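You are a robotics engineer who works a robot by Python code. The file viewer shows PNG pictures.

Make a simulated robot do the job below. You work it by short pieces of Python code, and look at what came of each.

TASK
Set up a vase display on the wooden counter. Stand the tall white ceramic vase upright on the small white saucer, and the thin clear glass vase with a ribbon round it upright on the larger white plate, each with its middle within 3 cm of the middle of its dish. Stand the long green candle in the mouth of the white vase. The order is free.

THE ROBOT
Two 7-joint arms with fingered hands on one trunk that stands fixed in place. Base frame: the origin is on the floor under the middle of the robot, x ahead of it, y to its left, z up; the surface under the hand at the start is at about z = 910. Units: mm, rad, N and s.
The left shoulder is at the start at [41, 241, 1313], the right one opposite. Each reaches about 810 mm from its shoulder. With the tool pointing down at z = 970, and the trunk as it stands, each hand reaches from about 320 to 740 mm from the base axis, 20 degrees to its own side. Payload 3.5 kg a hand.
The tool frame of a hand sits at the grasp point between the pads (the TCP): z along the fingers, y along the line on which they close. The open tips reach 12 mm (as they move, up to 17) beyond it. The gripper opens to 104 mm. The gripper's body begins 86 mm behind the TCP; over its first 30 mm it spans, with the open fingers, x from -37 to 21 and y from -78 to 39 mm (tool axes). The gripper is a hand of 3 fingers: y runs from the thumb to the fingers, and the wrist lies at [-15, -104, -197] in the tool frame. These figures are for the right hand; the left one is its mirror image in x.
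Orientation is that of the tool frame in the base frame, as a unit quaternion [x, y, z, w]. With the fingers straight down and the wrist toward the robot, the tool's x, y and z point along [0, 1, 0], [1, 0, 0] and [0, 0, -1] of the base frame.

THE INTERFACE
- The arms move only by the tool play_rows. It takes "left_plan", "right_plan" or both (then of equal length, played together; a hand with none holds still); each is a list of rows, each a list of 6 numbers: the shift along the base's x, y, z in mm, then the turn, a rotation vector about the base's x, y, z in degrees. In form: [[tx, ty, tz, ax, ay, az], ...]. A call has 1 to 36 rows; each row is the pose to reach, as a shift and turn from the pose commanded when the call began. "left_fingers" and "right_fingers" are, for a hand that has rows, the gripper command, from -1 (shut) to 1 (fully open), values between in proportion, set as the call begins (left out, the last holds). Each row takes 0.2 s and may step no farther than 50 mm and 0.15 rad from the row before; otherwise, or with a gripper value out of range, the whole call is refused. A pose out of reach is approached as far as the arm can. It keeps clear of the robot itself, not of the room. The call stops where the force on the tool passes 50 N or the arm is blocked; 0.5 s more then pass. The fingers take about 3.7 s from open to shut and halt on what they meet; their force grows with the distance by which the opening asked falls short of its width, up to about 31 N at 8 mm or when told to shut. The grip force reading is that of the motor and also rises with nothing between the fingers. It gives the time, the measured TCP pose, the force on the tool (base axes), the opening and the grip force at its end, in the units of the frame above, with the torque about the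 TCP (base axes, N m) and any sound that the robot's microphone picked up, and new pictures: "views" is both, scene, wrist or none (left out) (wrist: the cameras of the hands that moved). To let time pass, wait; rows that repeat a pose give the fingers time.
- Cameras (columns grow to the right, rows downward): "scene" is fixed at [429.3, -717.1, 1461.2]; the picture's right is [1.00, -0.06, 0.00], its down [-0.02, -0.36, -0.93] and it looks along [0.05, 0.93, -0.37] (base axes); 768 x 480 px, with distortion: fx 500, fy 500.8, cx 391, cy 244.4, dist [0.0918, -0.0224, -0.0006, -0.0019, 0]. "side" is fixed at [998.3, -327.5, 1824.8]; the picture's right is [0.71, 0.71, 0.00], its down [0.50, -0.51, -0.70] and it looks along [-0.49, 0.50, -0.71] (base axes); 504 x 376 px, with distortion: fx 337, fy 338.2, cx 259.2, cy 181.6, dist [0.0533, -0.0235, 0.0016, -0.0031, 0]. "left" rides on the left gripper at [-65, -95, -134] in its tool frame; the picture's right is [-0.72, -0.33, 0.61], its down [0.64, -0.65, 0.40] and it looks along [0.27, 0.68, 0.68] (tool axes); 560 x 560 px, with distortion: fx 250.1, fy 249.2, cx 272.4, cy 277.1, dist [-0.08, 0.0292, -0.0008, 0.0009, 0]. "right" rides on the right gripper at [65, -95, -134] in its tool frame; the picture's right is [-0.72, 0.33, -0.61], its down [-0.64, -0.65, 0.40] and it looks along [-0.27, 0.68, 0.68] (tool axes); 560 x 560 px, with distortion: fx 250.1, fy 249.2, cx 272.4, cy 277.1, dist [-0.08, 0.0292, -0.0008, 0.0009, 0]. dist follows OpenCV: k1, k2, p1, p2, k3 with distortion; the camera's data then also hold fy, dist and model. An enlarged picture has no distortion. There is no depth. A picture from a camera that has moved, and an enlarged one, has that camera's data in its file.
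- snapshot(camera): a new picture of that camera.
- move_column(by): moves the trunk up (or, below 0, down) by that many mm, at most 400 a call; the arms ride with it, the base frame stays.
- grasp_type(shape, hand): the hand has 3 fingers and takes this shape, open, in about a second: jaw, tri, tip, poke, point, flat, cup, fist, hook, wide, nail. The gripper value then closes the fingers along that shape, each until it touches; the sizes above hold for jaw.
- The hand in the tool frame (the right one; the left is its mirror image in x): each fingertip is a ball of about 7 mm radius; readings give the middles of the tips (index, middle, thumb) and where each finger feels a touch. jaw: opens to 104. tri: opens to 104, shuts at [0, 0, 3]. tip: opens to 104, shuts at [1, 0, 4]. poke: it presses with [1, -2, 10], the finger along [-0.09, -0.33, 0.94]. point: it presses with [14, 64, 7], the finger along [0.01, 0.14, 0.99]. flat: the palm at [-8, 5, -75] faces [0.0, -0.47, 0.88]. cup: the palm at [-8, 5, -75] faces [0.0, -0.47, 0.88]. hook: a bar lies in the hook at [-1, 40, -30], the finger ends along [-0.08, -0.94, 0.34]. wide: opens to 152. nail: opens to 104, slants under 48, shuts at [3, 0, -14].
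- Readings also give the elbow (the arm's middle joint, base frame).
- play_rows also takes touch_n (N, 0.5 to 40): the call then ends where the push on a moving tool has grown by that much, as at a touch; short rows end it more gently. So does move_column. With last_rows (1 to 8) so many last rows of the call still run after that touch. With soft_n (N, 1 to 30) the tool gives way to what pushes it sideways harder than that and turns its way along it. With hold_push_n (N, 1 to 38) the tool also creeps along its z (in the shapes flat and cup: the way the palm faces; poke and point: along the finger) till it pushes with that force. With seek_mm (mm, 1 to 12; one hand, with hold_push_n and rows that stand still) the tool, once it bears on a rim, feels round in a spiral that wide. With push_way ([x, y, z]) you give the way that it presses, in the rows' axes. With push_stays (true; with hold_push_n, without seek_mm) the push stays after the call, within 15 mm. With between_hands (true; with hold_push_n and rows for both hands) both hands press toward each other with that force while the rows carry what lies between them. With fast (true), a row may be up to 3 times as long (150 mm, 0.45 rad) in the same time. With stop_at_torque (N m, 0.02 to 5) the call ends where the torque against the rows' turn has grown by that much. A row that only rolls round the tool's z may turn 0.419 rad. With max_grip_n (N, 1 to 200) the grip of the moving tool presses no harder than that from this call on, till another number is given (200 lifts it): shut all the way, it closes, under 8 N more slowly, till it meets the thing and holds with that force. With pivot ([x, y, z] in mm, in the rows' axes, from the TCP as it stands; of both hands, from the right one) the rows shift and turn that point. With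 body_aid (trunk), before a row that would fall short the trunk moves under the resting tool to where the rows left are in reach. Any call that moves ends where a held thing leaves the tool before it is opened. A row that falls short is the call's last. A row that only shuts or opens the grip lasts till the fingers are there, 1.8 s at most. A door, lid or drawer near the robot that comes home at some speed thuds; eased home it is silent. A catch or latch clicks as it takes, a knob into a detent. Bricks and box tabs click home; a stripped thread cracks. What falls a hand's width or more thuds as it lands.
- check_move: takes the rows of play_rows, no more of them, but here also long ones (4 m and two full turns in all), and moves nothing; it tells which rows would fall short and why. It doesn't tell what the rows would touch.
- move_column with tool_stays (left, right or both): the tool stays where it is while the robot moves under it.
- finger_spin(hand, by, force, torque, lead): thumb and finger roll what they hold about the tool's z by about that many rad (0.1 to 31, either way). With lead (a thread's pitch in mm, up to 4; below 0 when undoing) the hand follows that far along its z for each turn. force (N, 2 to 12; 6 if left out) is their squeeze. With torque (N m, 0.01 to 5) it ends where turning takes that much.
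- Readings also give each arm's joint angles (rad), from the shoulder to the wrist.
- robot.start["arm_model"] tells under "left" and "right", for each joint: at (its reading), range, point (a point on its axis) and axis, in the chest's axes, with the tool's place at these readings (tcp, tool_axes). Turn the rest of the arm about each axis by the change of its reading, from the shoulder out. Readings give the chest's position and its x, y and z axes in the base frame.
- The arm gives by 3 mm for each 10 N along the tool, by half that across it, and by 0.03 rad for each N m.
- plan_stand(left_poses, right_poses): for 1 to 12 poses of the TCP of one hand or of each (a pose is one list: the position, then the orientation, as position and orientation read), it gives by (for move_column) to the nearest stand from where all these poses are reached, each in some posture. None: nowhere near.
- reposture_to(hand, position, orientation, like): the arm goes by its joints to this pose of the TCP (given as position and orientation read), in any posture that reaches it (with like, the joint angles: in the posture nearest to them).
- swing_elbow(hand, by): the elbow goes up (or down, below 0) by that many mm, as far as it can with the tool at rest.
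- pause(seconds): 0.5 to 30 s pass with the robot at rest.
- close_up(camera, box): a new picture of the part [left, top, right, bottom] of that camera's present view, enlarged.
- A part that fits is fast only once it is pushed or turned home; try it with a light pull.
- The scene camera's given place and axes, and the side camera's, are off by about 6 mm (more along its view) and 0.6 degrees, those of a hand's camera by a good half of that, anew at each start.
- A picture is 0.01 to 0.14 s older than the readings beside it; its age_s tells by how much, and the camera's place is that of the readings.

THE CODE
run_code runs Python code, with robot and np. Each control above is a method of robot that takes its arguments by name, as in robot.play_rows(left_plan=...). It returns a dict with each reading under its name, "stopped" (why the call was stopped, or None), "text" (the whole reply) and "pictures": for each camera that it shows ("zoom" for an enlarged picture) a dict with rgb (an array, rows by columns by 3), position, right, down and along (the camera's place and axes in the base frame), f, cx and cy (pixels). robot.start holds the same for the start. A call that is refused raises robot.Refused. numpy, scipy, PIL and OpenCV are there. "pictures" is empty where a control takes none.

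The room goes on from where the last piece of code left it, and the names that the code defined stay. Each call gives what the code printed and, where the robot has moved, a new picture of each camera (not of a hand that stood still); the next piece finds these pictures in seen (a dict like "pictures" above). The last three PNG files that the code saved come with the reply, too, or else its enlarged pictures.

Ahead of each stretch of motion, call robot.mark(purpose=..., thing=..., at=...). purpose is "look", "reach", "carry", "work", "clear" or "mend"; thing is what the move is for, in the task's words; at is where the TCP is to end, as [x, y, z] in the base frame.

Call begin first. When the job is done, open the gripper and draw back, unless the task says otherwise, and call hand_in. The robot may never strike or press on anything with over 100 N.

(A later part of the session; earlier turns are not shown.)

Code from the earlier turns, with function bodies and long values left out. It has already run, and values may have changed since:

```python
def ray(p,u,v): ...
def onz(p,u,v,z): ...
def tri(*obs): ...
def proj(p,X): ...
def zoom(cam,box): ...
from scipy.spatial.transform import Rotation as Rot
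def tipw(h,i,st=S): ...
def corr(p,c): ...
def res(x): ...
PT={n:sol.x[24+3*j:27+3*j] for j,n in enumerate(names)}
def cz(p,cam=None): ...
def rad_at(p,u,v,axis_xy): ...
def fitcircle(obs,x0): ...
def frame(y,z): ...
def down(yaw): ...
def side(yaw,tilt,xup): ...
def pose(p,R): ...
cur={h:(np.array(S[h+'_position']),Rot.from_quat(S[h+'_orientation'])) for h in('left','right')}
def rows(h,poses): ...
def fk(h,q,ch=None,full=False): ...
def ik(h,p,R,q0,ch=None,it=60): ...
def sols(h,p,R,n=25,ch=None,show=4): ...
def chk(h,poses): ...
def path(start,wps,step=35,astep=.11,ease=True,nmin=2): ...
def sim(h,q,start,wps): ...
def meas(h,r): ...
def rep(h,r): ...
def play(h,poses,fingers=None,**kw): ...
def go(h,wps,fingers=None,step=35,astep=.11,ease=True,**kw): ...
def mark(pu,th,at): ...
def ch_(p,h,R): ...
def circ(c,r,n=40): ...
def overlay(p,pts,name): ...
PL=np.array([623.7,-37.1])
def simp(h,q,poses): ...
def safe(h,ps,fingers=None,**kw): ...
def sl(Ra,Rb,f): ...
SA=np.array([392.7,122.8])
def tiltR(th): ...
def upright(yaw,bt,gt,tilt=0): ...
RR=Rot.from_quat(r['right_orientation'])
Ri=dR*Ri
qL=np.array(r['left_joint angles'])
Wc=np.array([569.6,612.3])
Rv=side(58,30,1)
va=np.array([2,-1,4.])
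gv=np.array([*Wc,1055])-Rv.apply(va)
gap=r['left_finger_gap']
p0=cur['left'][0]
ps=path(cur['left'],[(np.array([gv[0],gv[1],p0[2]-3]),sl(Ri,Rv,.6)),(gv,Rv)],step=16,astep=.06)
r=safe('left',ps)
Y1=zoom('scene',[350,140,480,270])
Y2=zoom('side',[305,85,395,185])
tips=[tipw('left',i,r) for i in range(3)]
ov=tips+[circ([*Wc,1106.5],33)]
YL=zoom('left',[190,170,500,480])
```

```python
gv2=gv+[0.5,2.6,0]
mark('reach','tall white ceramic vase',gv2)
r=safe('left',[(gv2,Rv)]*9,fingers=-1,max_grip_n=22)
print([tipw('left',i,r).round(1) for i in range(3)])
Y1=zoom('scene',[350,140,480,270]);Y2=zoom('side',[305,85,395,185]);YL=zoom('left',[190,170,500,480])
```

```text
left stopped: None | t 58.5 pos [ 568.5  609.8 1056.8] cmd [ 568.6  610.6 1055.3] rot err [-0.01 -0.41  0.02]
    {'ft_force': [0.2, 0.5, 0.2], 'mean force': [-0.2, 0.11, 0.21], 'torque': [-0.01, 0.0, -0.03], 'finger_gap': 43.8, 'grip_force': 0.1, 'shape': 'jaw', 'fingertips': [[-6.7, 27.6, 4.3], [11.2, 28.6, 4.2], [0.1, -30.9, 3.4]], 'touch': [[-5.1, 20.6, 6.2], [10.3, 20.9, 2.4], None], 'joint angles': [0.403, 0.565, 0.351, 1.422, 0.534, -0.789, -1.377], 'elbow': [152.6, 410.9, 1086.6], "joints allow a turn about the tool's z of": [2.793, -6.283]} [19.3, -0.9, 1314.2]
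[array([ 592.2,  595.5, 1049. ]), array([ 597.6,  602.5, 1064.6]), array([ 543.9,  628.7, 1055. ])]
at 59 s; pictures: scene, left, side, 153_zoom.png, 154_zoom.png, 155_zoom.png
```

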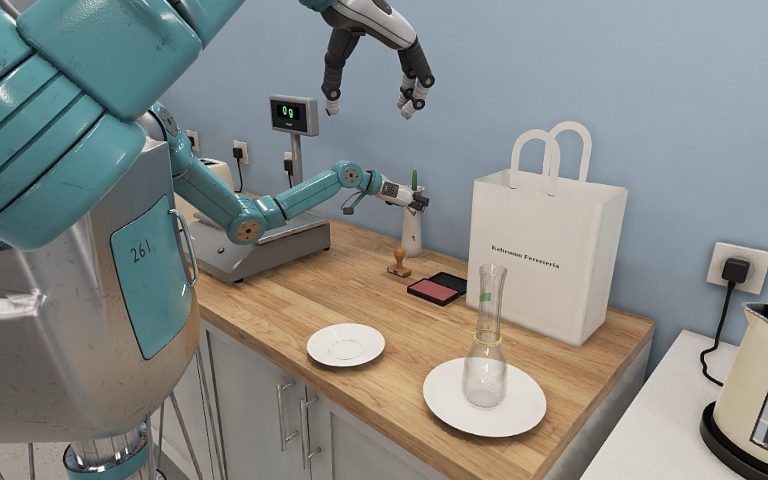

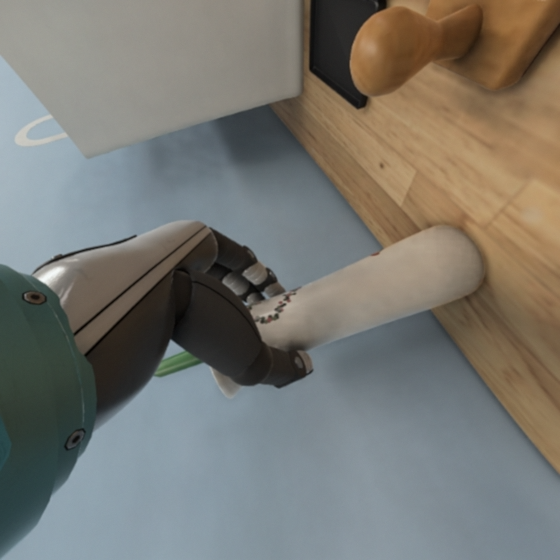

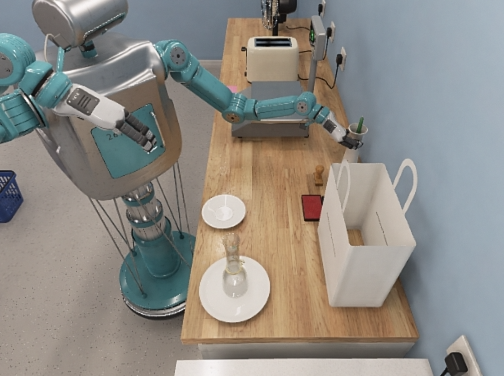

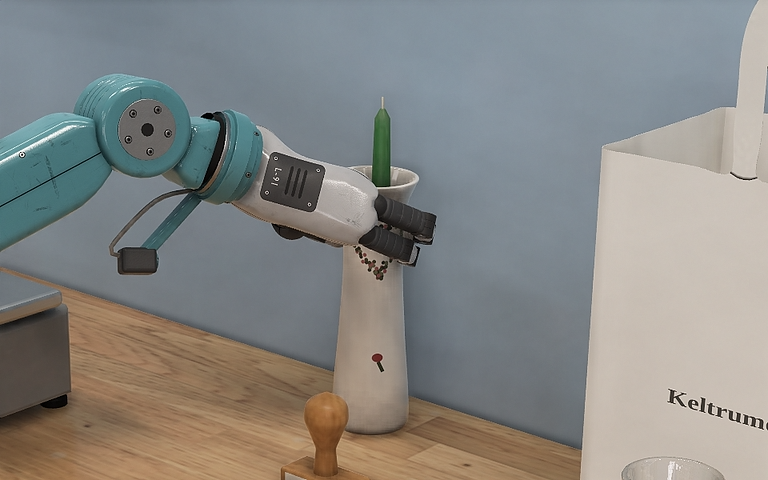

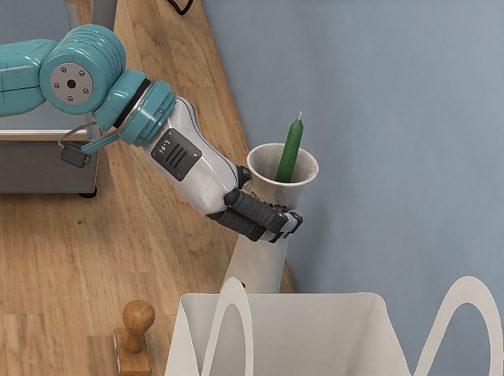

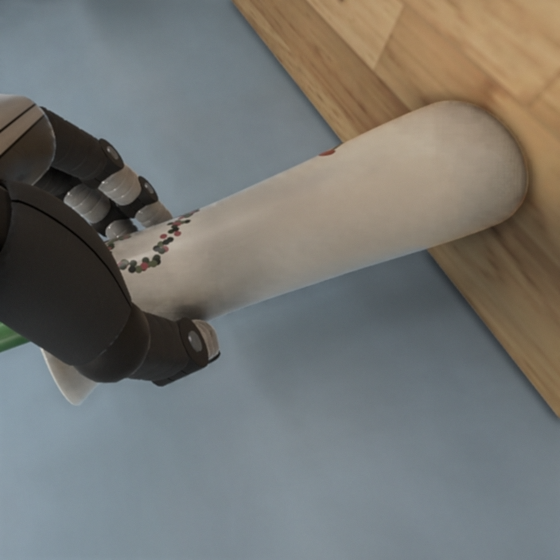

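```python
r=robot.pause(seconds=0.5);rep('left',r)
assert r['left_grip_force']>17 and all(t is not None for t in r['left_touch'])
pg,Rgm=meas('left',r)
Rs=side(-42,30,1);es=np.array([*SA,1055+6+25.])-Rs.apply(va)
mark('carry','tall white ceramic vase',es-[0,0,25])
r=safe('left',[(gv2+[-.06*d,-.1*d,d],Rv) for d in (4,12,24,36,45,50)])
Y1=zoom('scene',[350,125,480,265]);Y2=zoom('side',[305,75,405,185]);YL=zoom('left',[190,170,500,480])
```

```text
left stopped: None | t 59.0 pos [ 567.7  610.  1055.1] cmd [ 568.6  610.6 1055.3] rot err [-0.01 -0.41  0.02]
    {'ft_force': [0.6, 0.2, -0.6], 'mean force': [0.62, 0.08, 0.0], 'torque': [0.04, 0.0, 0.03], 'finger_gap': 40.2, 'grip_force': 21.8, 'shape': 'jaw', 'fingertips': [[-5.8, 25.4, 4.3], [11.6, 26.2, 4.4], [-0.4, -28.7, 2.2]], 'touch': [[-5.0, 23.0, 3.8], [9.8, 20.7, 2.5], [0.1, -22.7, 0.4]], 'joint angles': [0.403, 0.565, 0.351, 1.421, 0.534, -0.789, -1.379], 'elbow': [152.6, 410.9, 1086.6]} [19.4, -0.6, 1314.2]
left stopped: None | t 60.7 pos [ 566.4  603.2 1106.1] cmd [ 565.6  605.6 1105.3] rot err [-0.01 -0.41  0.02]
    {'ft_force': [0.2, -0.7, -2.0], 'torque': [0.0, -0.01, -0.03], 'finger_gap': 37.9, 'grip_force': 22.2, 'shape': 'jaw', 'fingertips': [[-6.6, 25.1, 4.0], [10.4, 24.3, 3.9], [0.0, -28.2, 2.9]], 'touch': [[-5.6, 20.9, 4.0], [11.4, 20.4, 1.6], [-0.2, -23.9, 1.6]], 'joint angles': [0.445, 0.606, 0.346, 1.525, 0.51, -0.93, -1.302], 'elbow': [159.7, 418.4, 1101.5], "joints allow a turn about the tool's z of": [2.793, -6.283]} [19.5, -0.6, 1314.2]
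at 61 s; pictures: scene, left, side, 160_zoom.png, 161_zoom.png, 162_zoom.png
```

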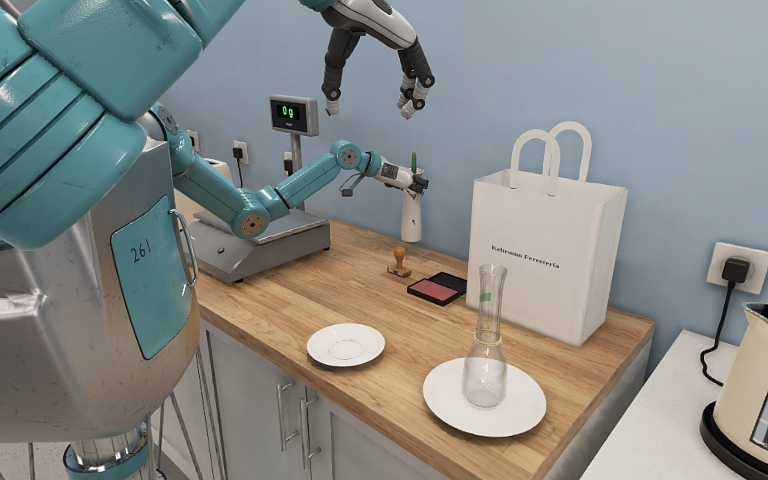

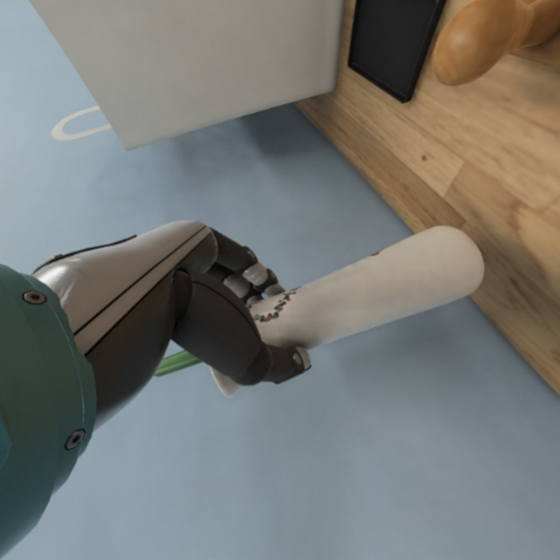

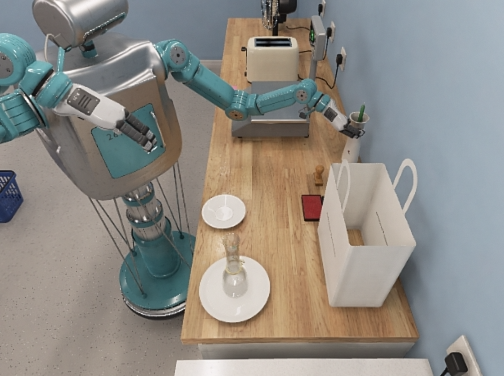

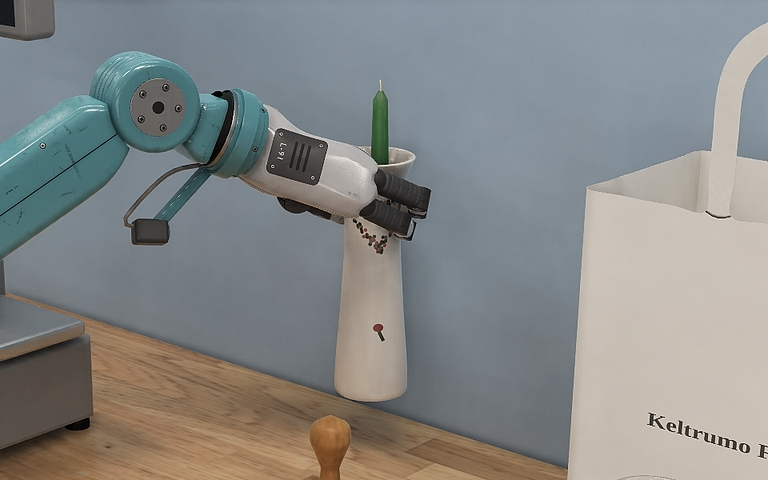

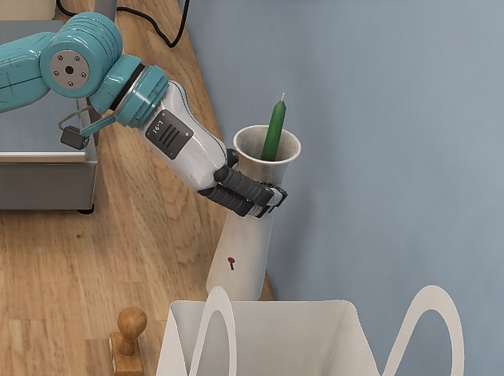

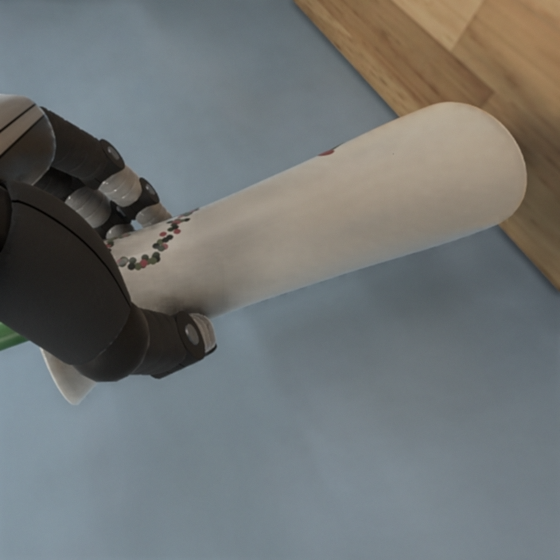

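```python
va=Rgm.inv().apply(np.array([*Wc,1055])-pg);print(va)
es=np.array([*SA,1055+6+25.])-Rs.apply(va)
wps=[(gv2+[-18,-42,104],side(55,30,1)),(gv2+[-50,-135,122],side(38,30,1)),(es+[28,72,52],side(-28,30,1)),(es,Rs)]
ps=path(cur['left'],wps,step=22,astep=.075)
print(len(ps),[(round(float(np.linalg.norm(p[:2]-PT['stamp'][:2]))),round(p[2]-145)) for p,_ in ps[:16]])
mark('carry','tall white ceramic vase',es-[0,0,25])
r=safe('left',ps)
Y1=zoom('scene',[250,200,450,380]);Y2=zoom('side',[165,125,295,245]);Y3=zoom('right',[0,240,190,430])
```

```text
[1.381 0.393 2.617]
30 [(129, 967), (123, 980), (111, 998), (96, 1012), (76, 1020), (55, 1025), (34, 1029), (13, 1031), (10, 1032), (29, 1032), (48, 1031), (68, 1031), (87, 1029), (106, 1028), (125, 1026), (144, 1024)]
left stopped: None | t 67.0 pos [ 390.6  125.4 1086.7] cmd [ 390.8  125.1 1086.1] rot err [-0.11  0.43  0.02]
    {'ft_force': [-1.1, -0.4, -3.3], 'torque': [0.01, 0.02, -0.01], 'finger_gap': 37.9, 'grip_force': 21.7, 'shape': 'jaw', 'fingertips': [[-6.3, 25.6, 3.2], [10.4, 24.3, 3.9], [0.0, -28.2, 2.9]], 'touch': [[-5.8, 21.5, 4.2], [10.4, 20.7, 2.8], [-1.3, -23.9, 1.1]], 'joint angles': [0.209, 0.461, -0.026, 2.142, 1.564, -1.487, -2.04], 'elbow': [108.9, 372.2, 1051.0], "joints allow a turn about the tool's z of": [1.92, -1.571]} [20.3, -0.6, 1314.9]
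at 67 s; pictures: scene, left, side, 166_zoom.png, 167_zoom.png, 168_zoom.png
```

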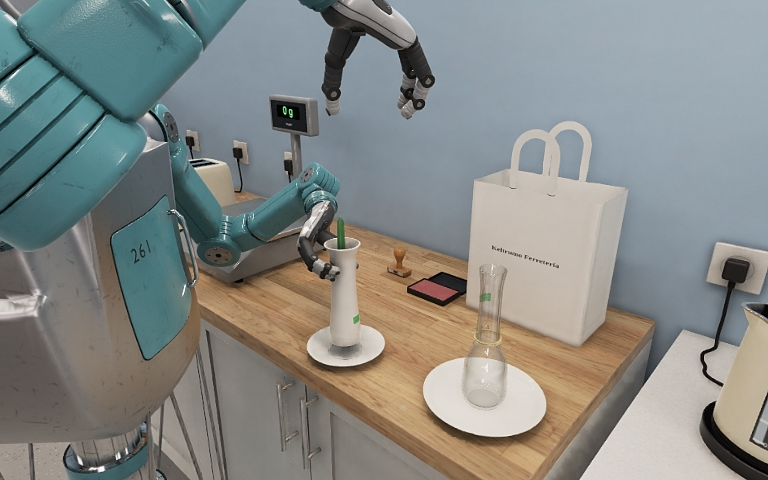

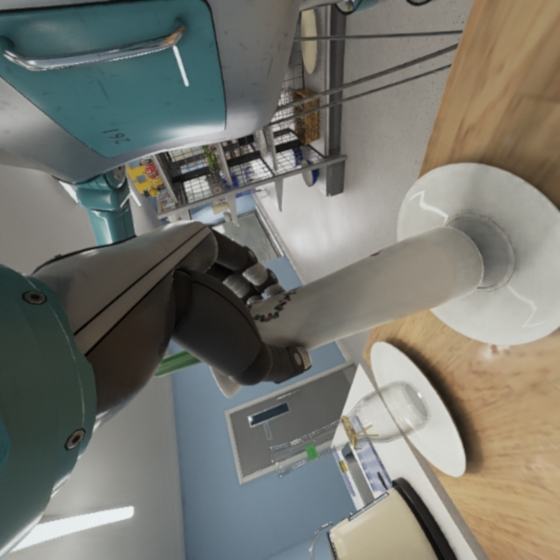

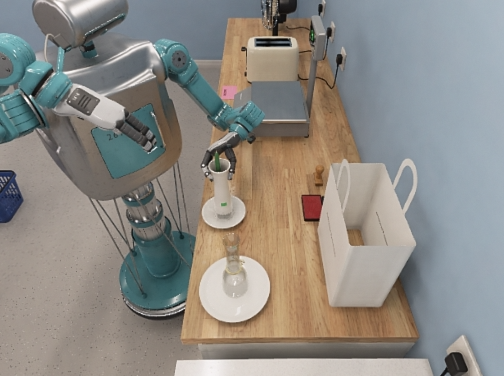

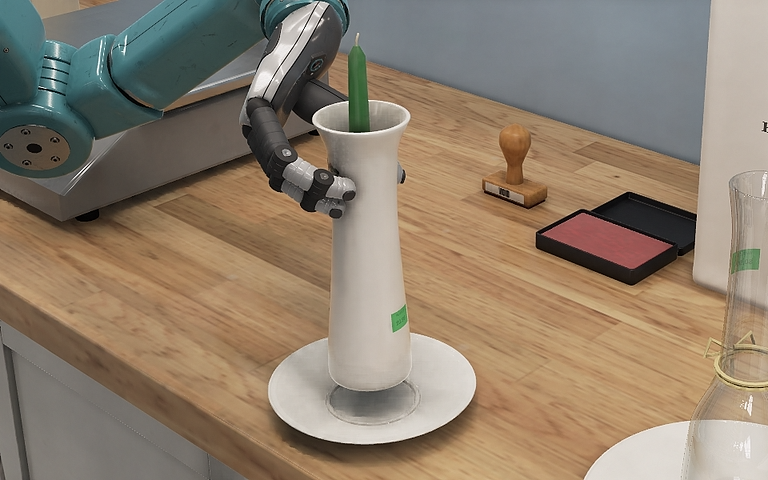

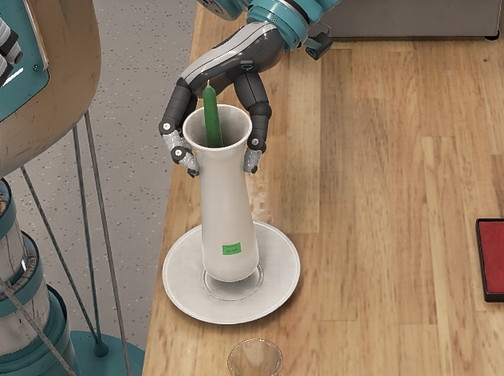

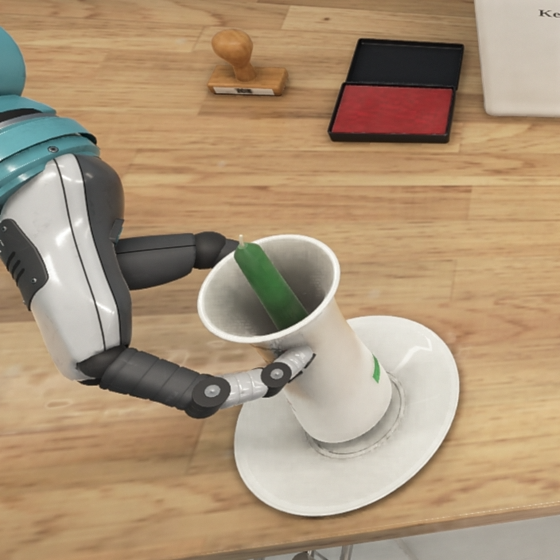

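```python
a1,a2,a3=cz(Y1,'scene'),cz(Y2,'side'),ch_(Y3,'right',RR)
print('mouth',tri((a1,361.5,118),(a2,217,127),(a3,269,289)))
ov=[circ([393.1,122.8,917.3],34),circ([393.1,122.8,955],29.7),circ([393.1,122.8,942],26)]
B1=cz(zoom('scene',[300,305,400,375]),'scene');B2=cz(zoom('side',[190,180,260,240]),'side');B3=zoom('left',[390,170,560,340])
overlay(B1,ov,'a.png');overlay(B2,ov,'b.png');overlay(B3,ov,'c.png')
```

```text
mouth (array([ 391.2,  126.3, 1135.3]), [0.9, 0.2, 0.8])
at 67 s; pictures: a.png, b.png, c.png
```

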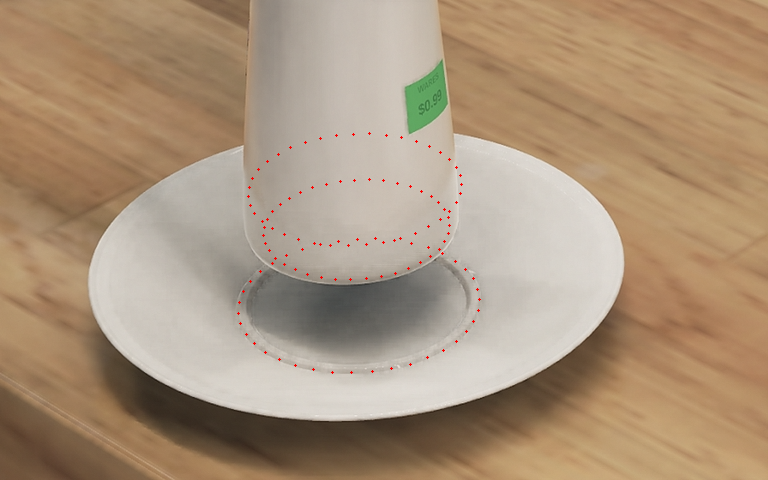

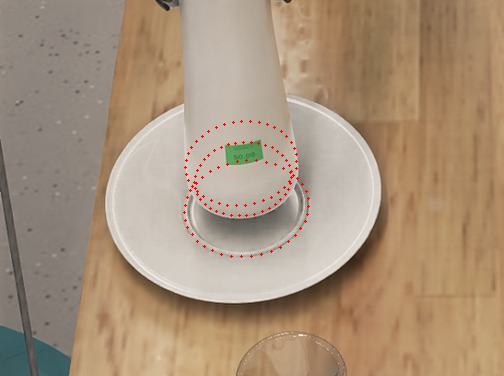

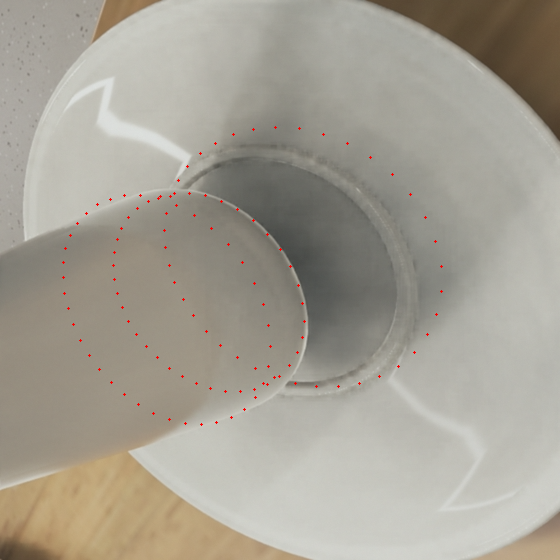

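```python
p0=cur['left'][0]+[1.3,-2,0];Rs2=Rot.from_rotvec(np.radians([0.75,0.15,0]))*Rs
mark('carry','tall white ceramic vase',p0-[0,0,25])
r=safe('left',[(p0-[0,0,d],Rs2) for d in (4,9,14,18,21,23,25,27,29,31,33)],touch_n=3)
Y1=zoom('scene',[250,200,450,380]);Y2=zoom('side',[165,125,295,245]);B3=zoom('left',[390,170,560,340])
```

```text
left stopped: stopped in row 9 (left hand): the force on the tool changed by as much as was asked; the commanded pose now lies on the row's line, as far along as the tool got | t 69.4 pos [ 392.9  121.5 1062.9] cmd [ 392.1  123.1 1053.1] rot err [-0.33  0.24  0.07]
    {'ft_force': [-0.4, 0.2, -2.6], 'torque': [0.02, -0.04, 0.02], 'finger_gap': 36.9, 'grip_force': 22.1, 'shape': 'jaw', 'fingertips': [[-5.1, 25.5, 3.9], [9.6, 24.9, 3.6], [0.0, -28.2, 2.9]], 'touch': [[-5.1, 21.5, 4.2], [10.0, 21.2, 2.5], [0.8, -23.5, 1.6]], 'joint angles': [0.176, 0.45, -0.052, 2.105, 1.531, -1.463, -2.105], 'elbow': [101.4, 369.3, 1040.9], "joints allow a turn about the tool's z of": [2.269, -1.571]} [20.1, -0.6, 1314.8]
    {'stopped in row 9 (left hand)': "the force on the tool changed by as much as was asked; the commanded pose now lies on the row's line, as far along as the tool got"}
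at 69 s; pictures: scene, left, side, 175_zoom.png, 176_zoom.png, 177_zoom.png
```

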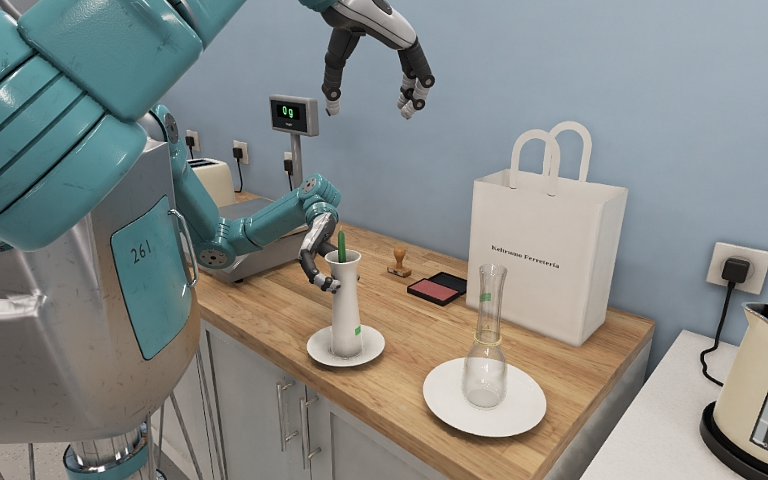

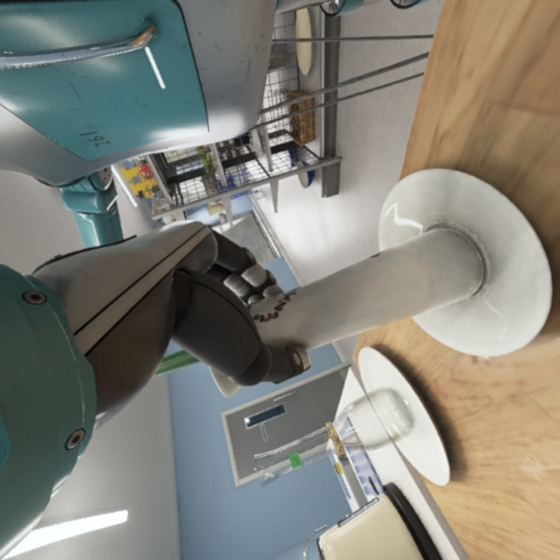

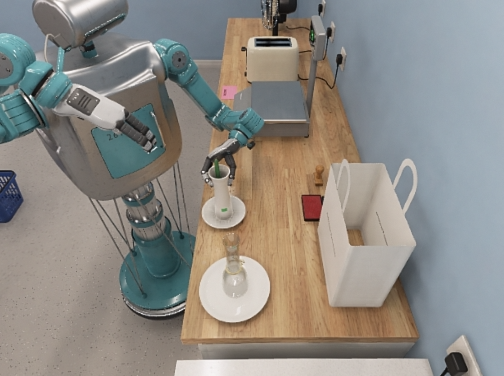

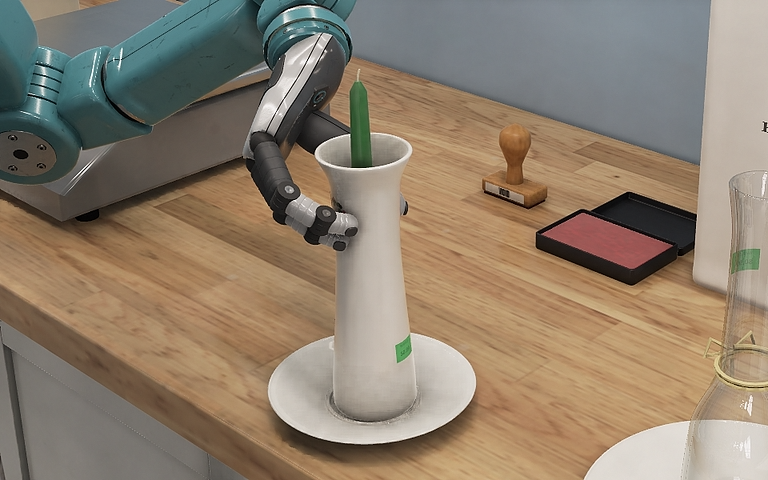

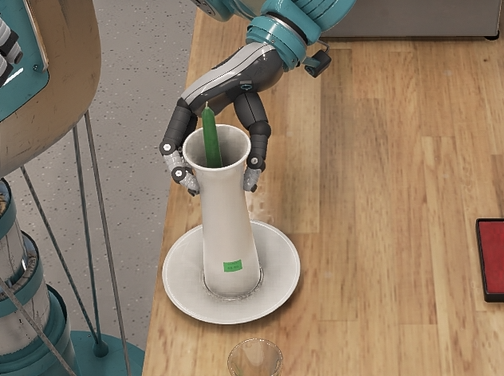

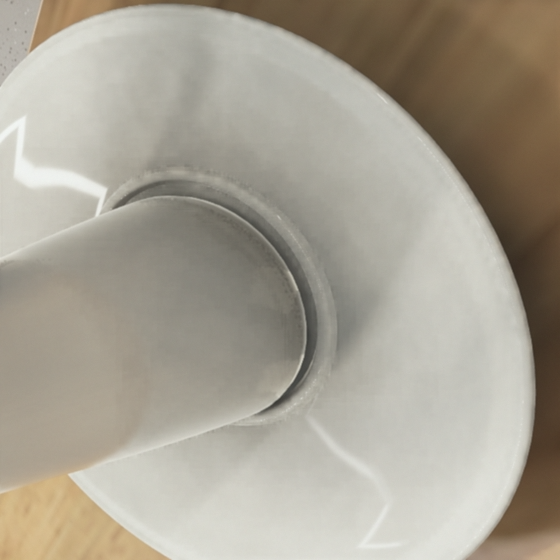

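```python
cur['left']=(np.array([392.1,123.1,1062.5]),Rs2)
p1=cur['left'][0]+[-1,0.8,-2.2]
r=safe('left',[(p1,Rs2)]*3)
B1=zoom('scene',[300,305,400,375]);B3=zoom('left',[390,170,560,340])
```

```text
left stopped: None | t 70.0 pos [ 391.3  121.1 1062.7] cmd [ 391.1  123.9 1060.3] rot err [-0.53  0.15  0.09]
    {'ft_force': [0.5, -1.2, 2.1], 'mean force': [0.34, -0.29, 1.94], 'torque': [-0.03, 0.03, 0.03], 'finger_gap': 36.9, 'grip_force': 21.9, 'shape': 'jaw', 'fingertips': [[-5.2, 24.8, 4.3], [9.6, 24.9, 3.6], [2.0, -28.0, 4.0]], 'touch': [[-4.4, 22.3, 4.3], [9.5, 21.8, 2.5], [0.0, -24.2, 0.9]], 'joint angles': [0.169, 0.452, -0.049, 2.108, 1.534, -1.459, -2.11], 'elbow': [98.8, 371.6, 1047.9], "joints allow a turn about the tool's z of": [2.269, -1.571]} [20.1, -0.7, 1314.9]
at 70 s; pictures: scene, side, 181_zoom.png, 182_zoom.png
```

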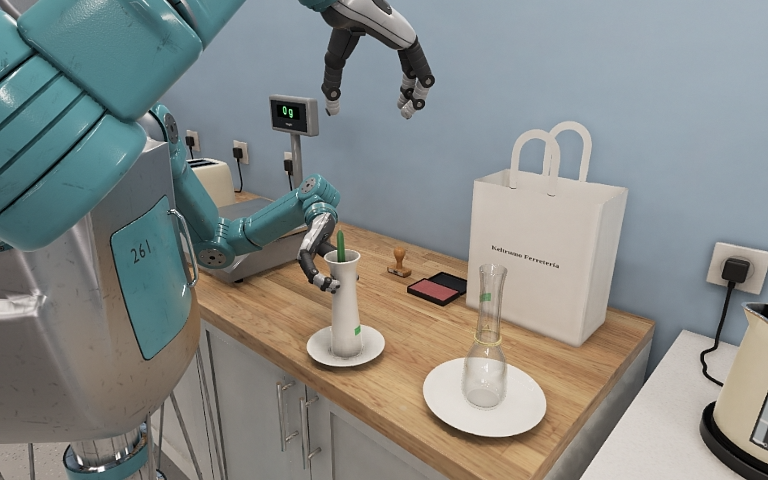

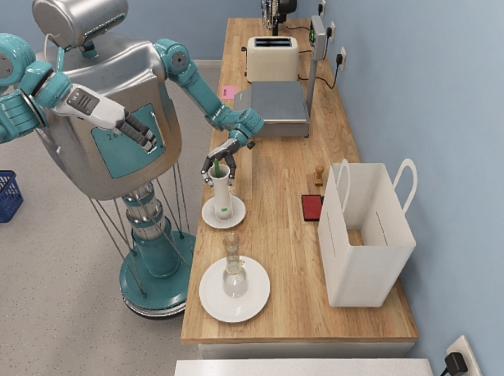

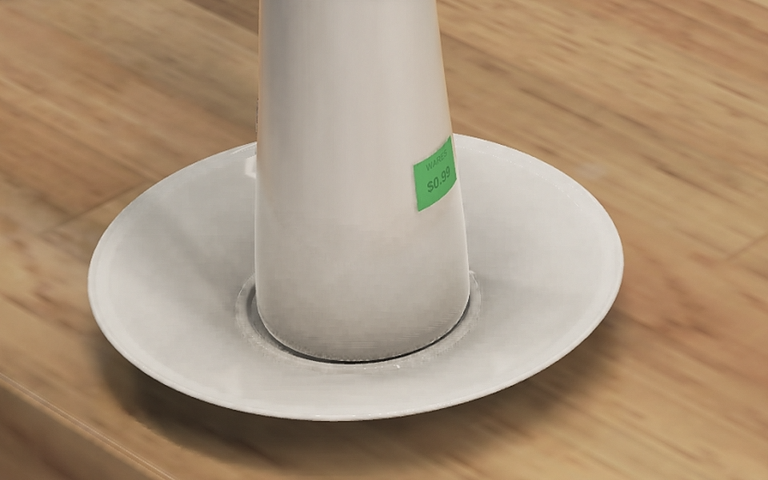

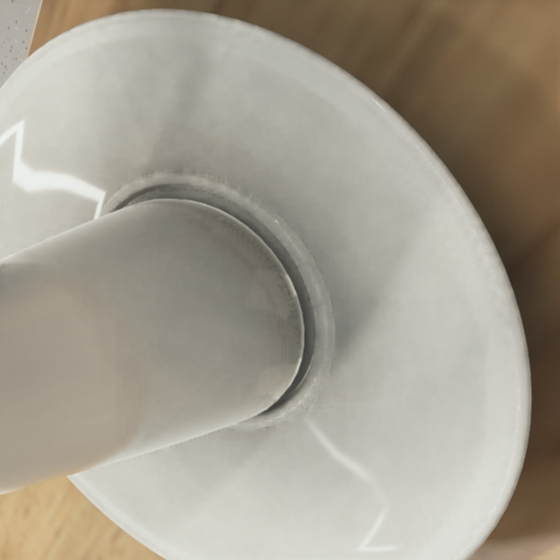

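```python
back=p1-Rs2.apply([0,0,100])+[25,75,45]
ps=path(cur['left'],[(p1-Rs2.apply([0,0,70]),Rs2),(back,side(-48,30,1))],step=28)
print(back,chk('left',ps));sim('left',np.array(r['left_joint angles']),cur['left'],[ps[3],ps[-1]])
mark('clear','tall white ceramic vase',back)
r=play('left',[cur['left']],fingers=0.8)
Y1=zoom('scene',[250,200,450,380]);Y2=zoom('side',[165,125,295,245]);Y3=zoom('right',[0,240,190,430])
```

```text
[ 351.874  256.188 1156.223] every row is in reach
    [ 346.  169. 1100.] [ 0.05  0.57  0.17  2.27  1.72 -1.53 -2.05] e0.000 el [  67.  406. 1062.] wr [ 296.  355. 1214.] dq0.08
    [ 352.  256. 1156.] [ 0.18  0.74  0.35  2.05  2.05 -1.74 -2.12] e0.000 el [  94.  451. 1103.] wr [ 320.  447. 1268.] dq0.12
left stopped: None | t 72.5 pos [ 391.3  121.1 1063. ] cmd [ 391.1  123.9 1060.3] rot err [-0.42  0.17  0.18]
    {'ft_force': [-0.5, 0.9, 0.4], 'mean force': [0.19, -0.04, -0.29], 'torque': [0.01, -0.02, 0.03], 'finger_gap': 94.4, 'grip_force': 0.0, 'shape': 'jaw', 'fingertips': [[-6.0, 53.7, 3.6], [11.5, 54.2, 4.1], [0.3, -54.2, 2.9]], 'joint angles': [0.171, 0.454, -0.051, 2.108, 1.532, -1.461, -2.107], 'elbow': [101.9, 372.3, 1048.1], "joints allow a turn about the tool's z of": [2.269, -1.571]} [20.1, -0.6, 1314.9]
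at 72 s; pictures: scene, left, side, 186_zoom.png, 187_zoom.png, 188_zoom.png
```

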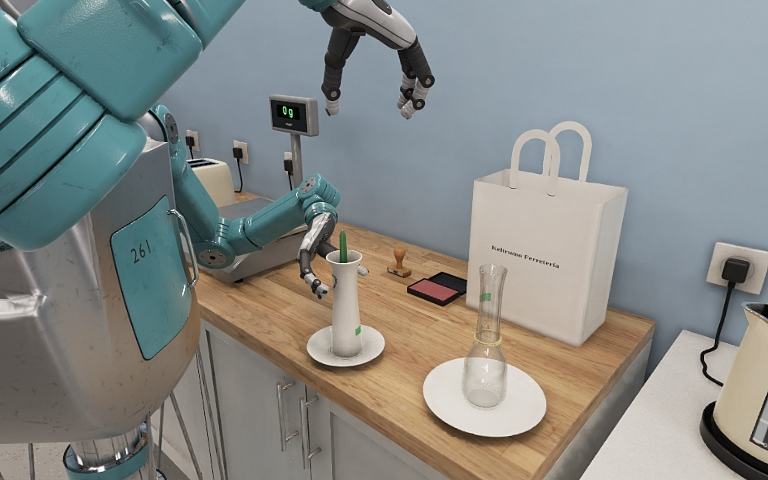

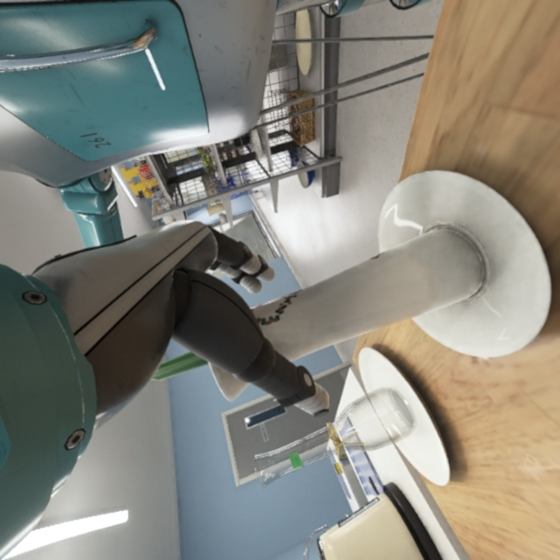

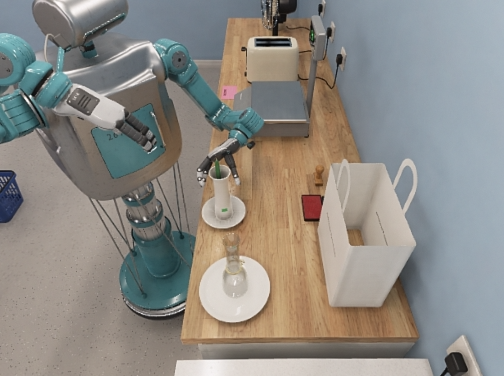

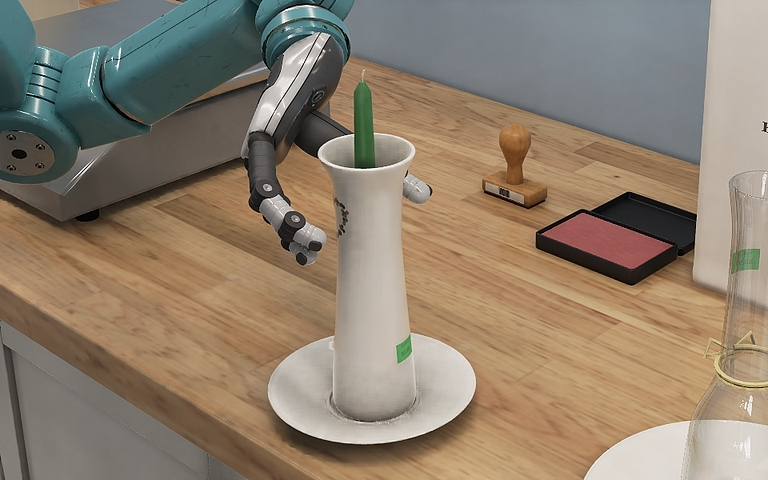

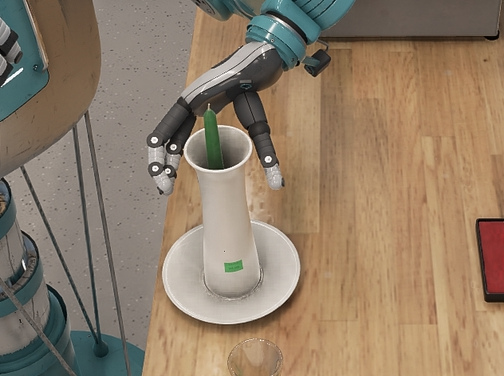

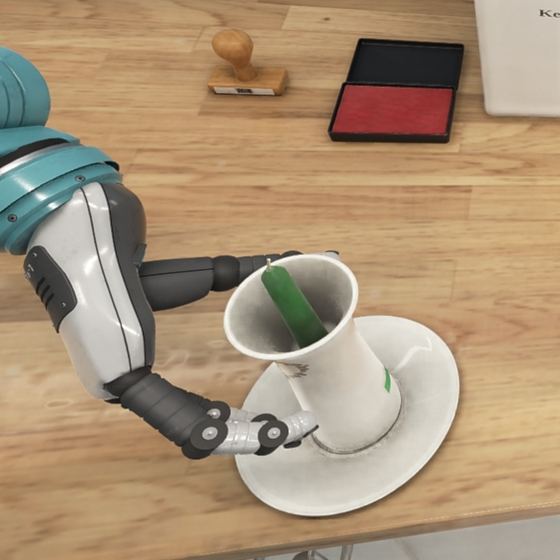

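```python
print([round(float(min(np.linalg.norm((p+R.apply(t))[:2]-SA) for t in r['left_fingertips']))) for p,R in ps])
mark('clear','tall white ceramic vase',back)
r=safe('left',ps)
Y1=zoom('scene',[270,210,590,450]);Y2=zoom('side',[150,140,350,330])
ov=[circ([393.1,122.6,930.8],74.8),circ([393.1,122.6,1112],33),circ([*PL,929.6],100),circ([*PL,1153.7],20.6),circ([*PL,916],28)]+[PT[k] for k in('A','B','C','stamp')]
overlay(cz(Y1,'scene'),ov,'a.png');overlay(cz(Y2,'side'),ov,'b.png')
```

```text
[52, 54, 65, 76, 80, 89, 102, 112, 117]
left stopped: None | t 74.6 pos [ 352.4  255.7 1155.4] cmd [ 351.9  256.2 1156.2] rot err [-0.14  0.03  0.08]
    {'ft_force': [-0.6, 0.3, -0.5], 'torque': [-0.03, 0.0, 0.0], 'finger_gap': 94.4, 'grip_force': 0.1, 'shape': 'jaw', 'fingertips': [[-6.0, 53.7, 3.6], [11.5, 54.2, 4.1], [0.3, -54.2, 2.9]], 'joint angles': [0.175, 0.763, 0.337, 2.047, 2.059, -1.71, -2.126], 'elbow': [92.6, 453.5, 1104.4], "joints allow a turn about the tool's z of": [1.396, -2.094]} [20.2, -0.5, 1314.5]
at 75 s; pictures: scene, left, side, a.png, b.png
```

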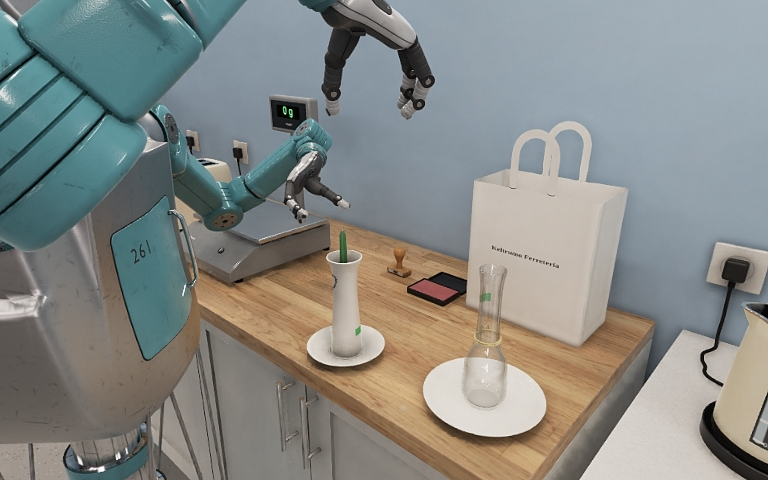

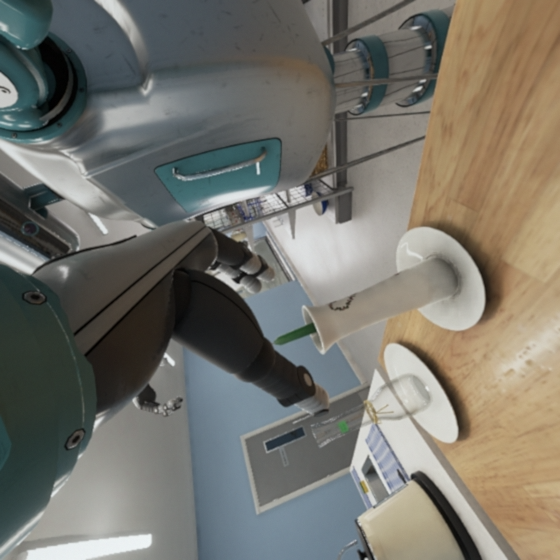

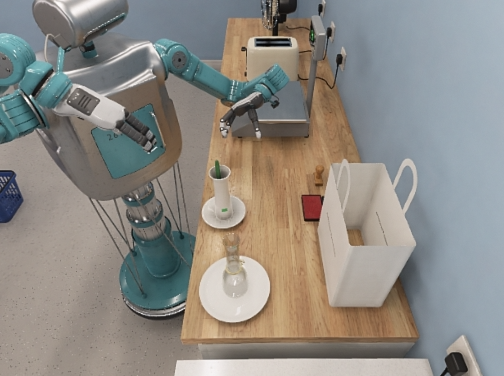

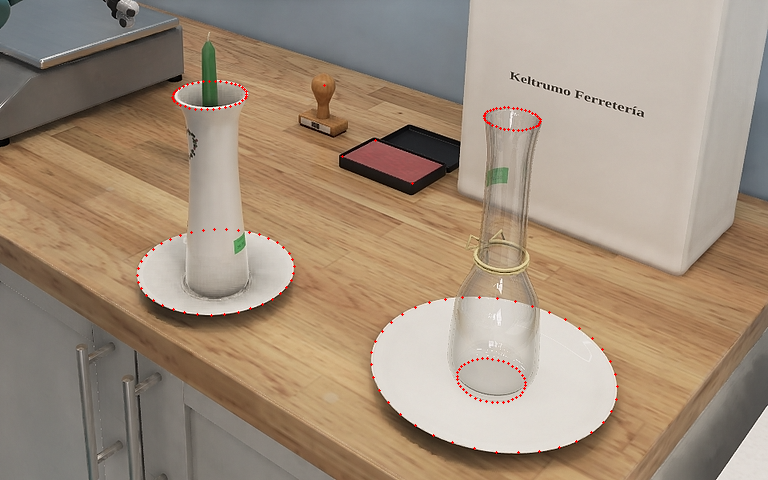

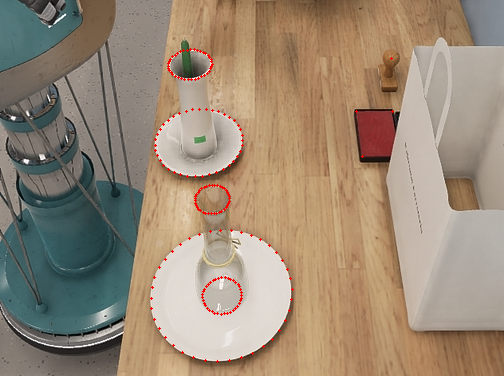

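Request:
hand_in()

```text
Handed in.
```

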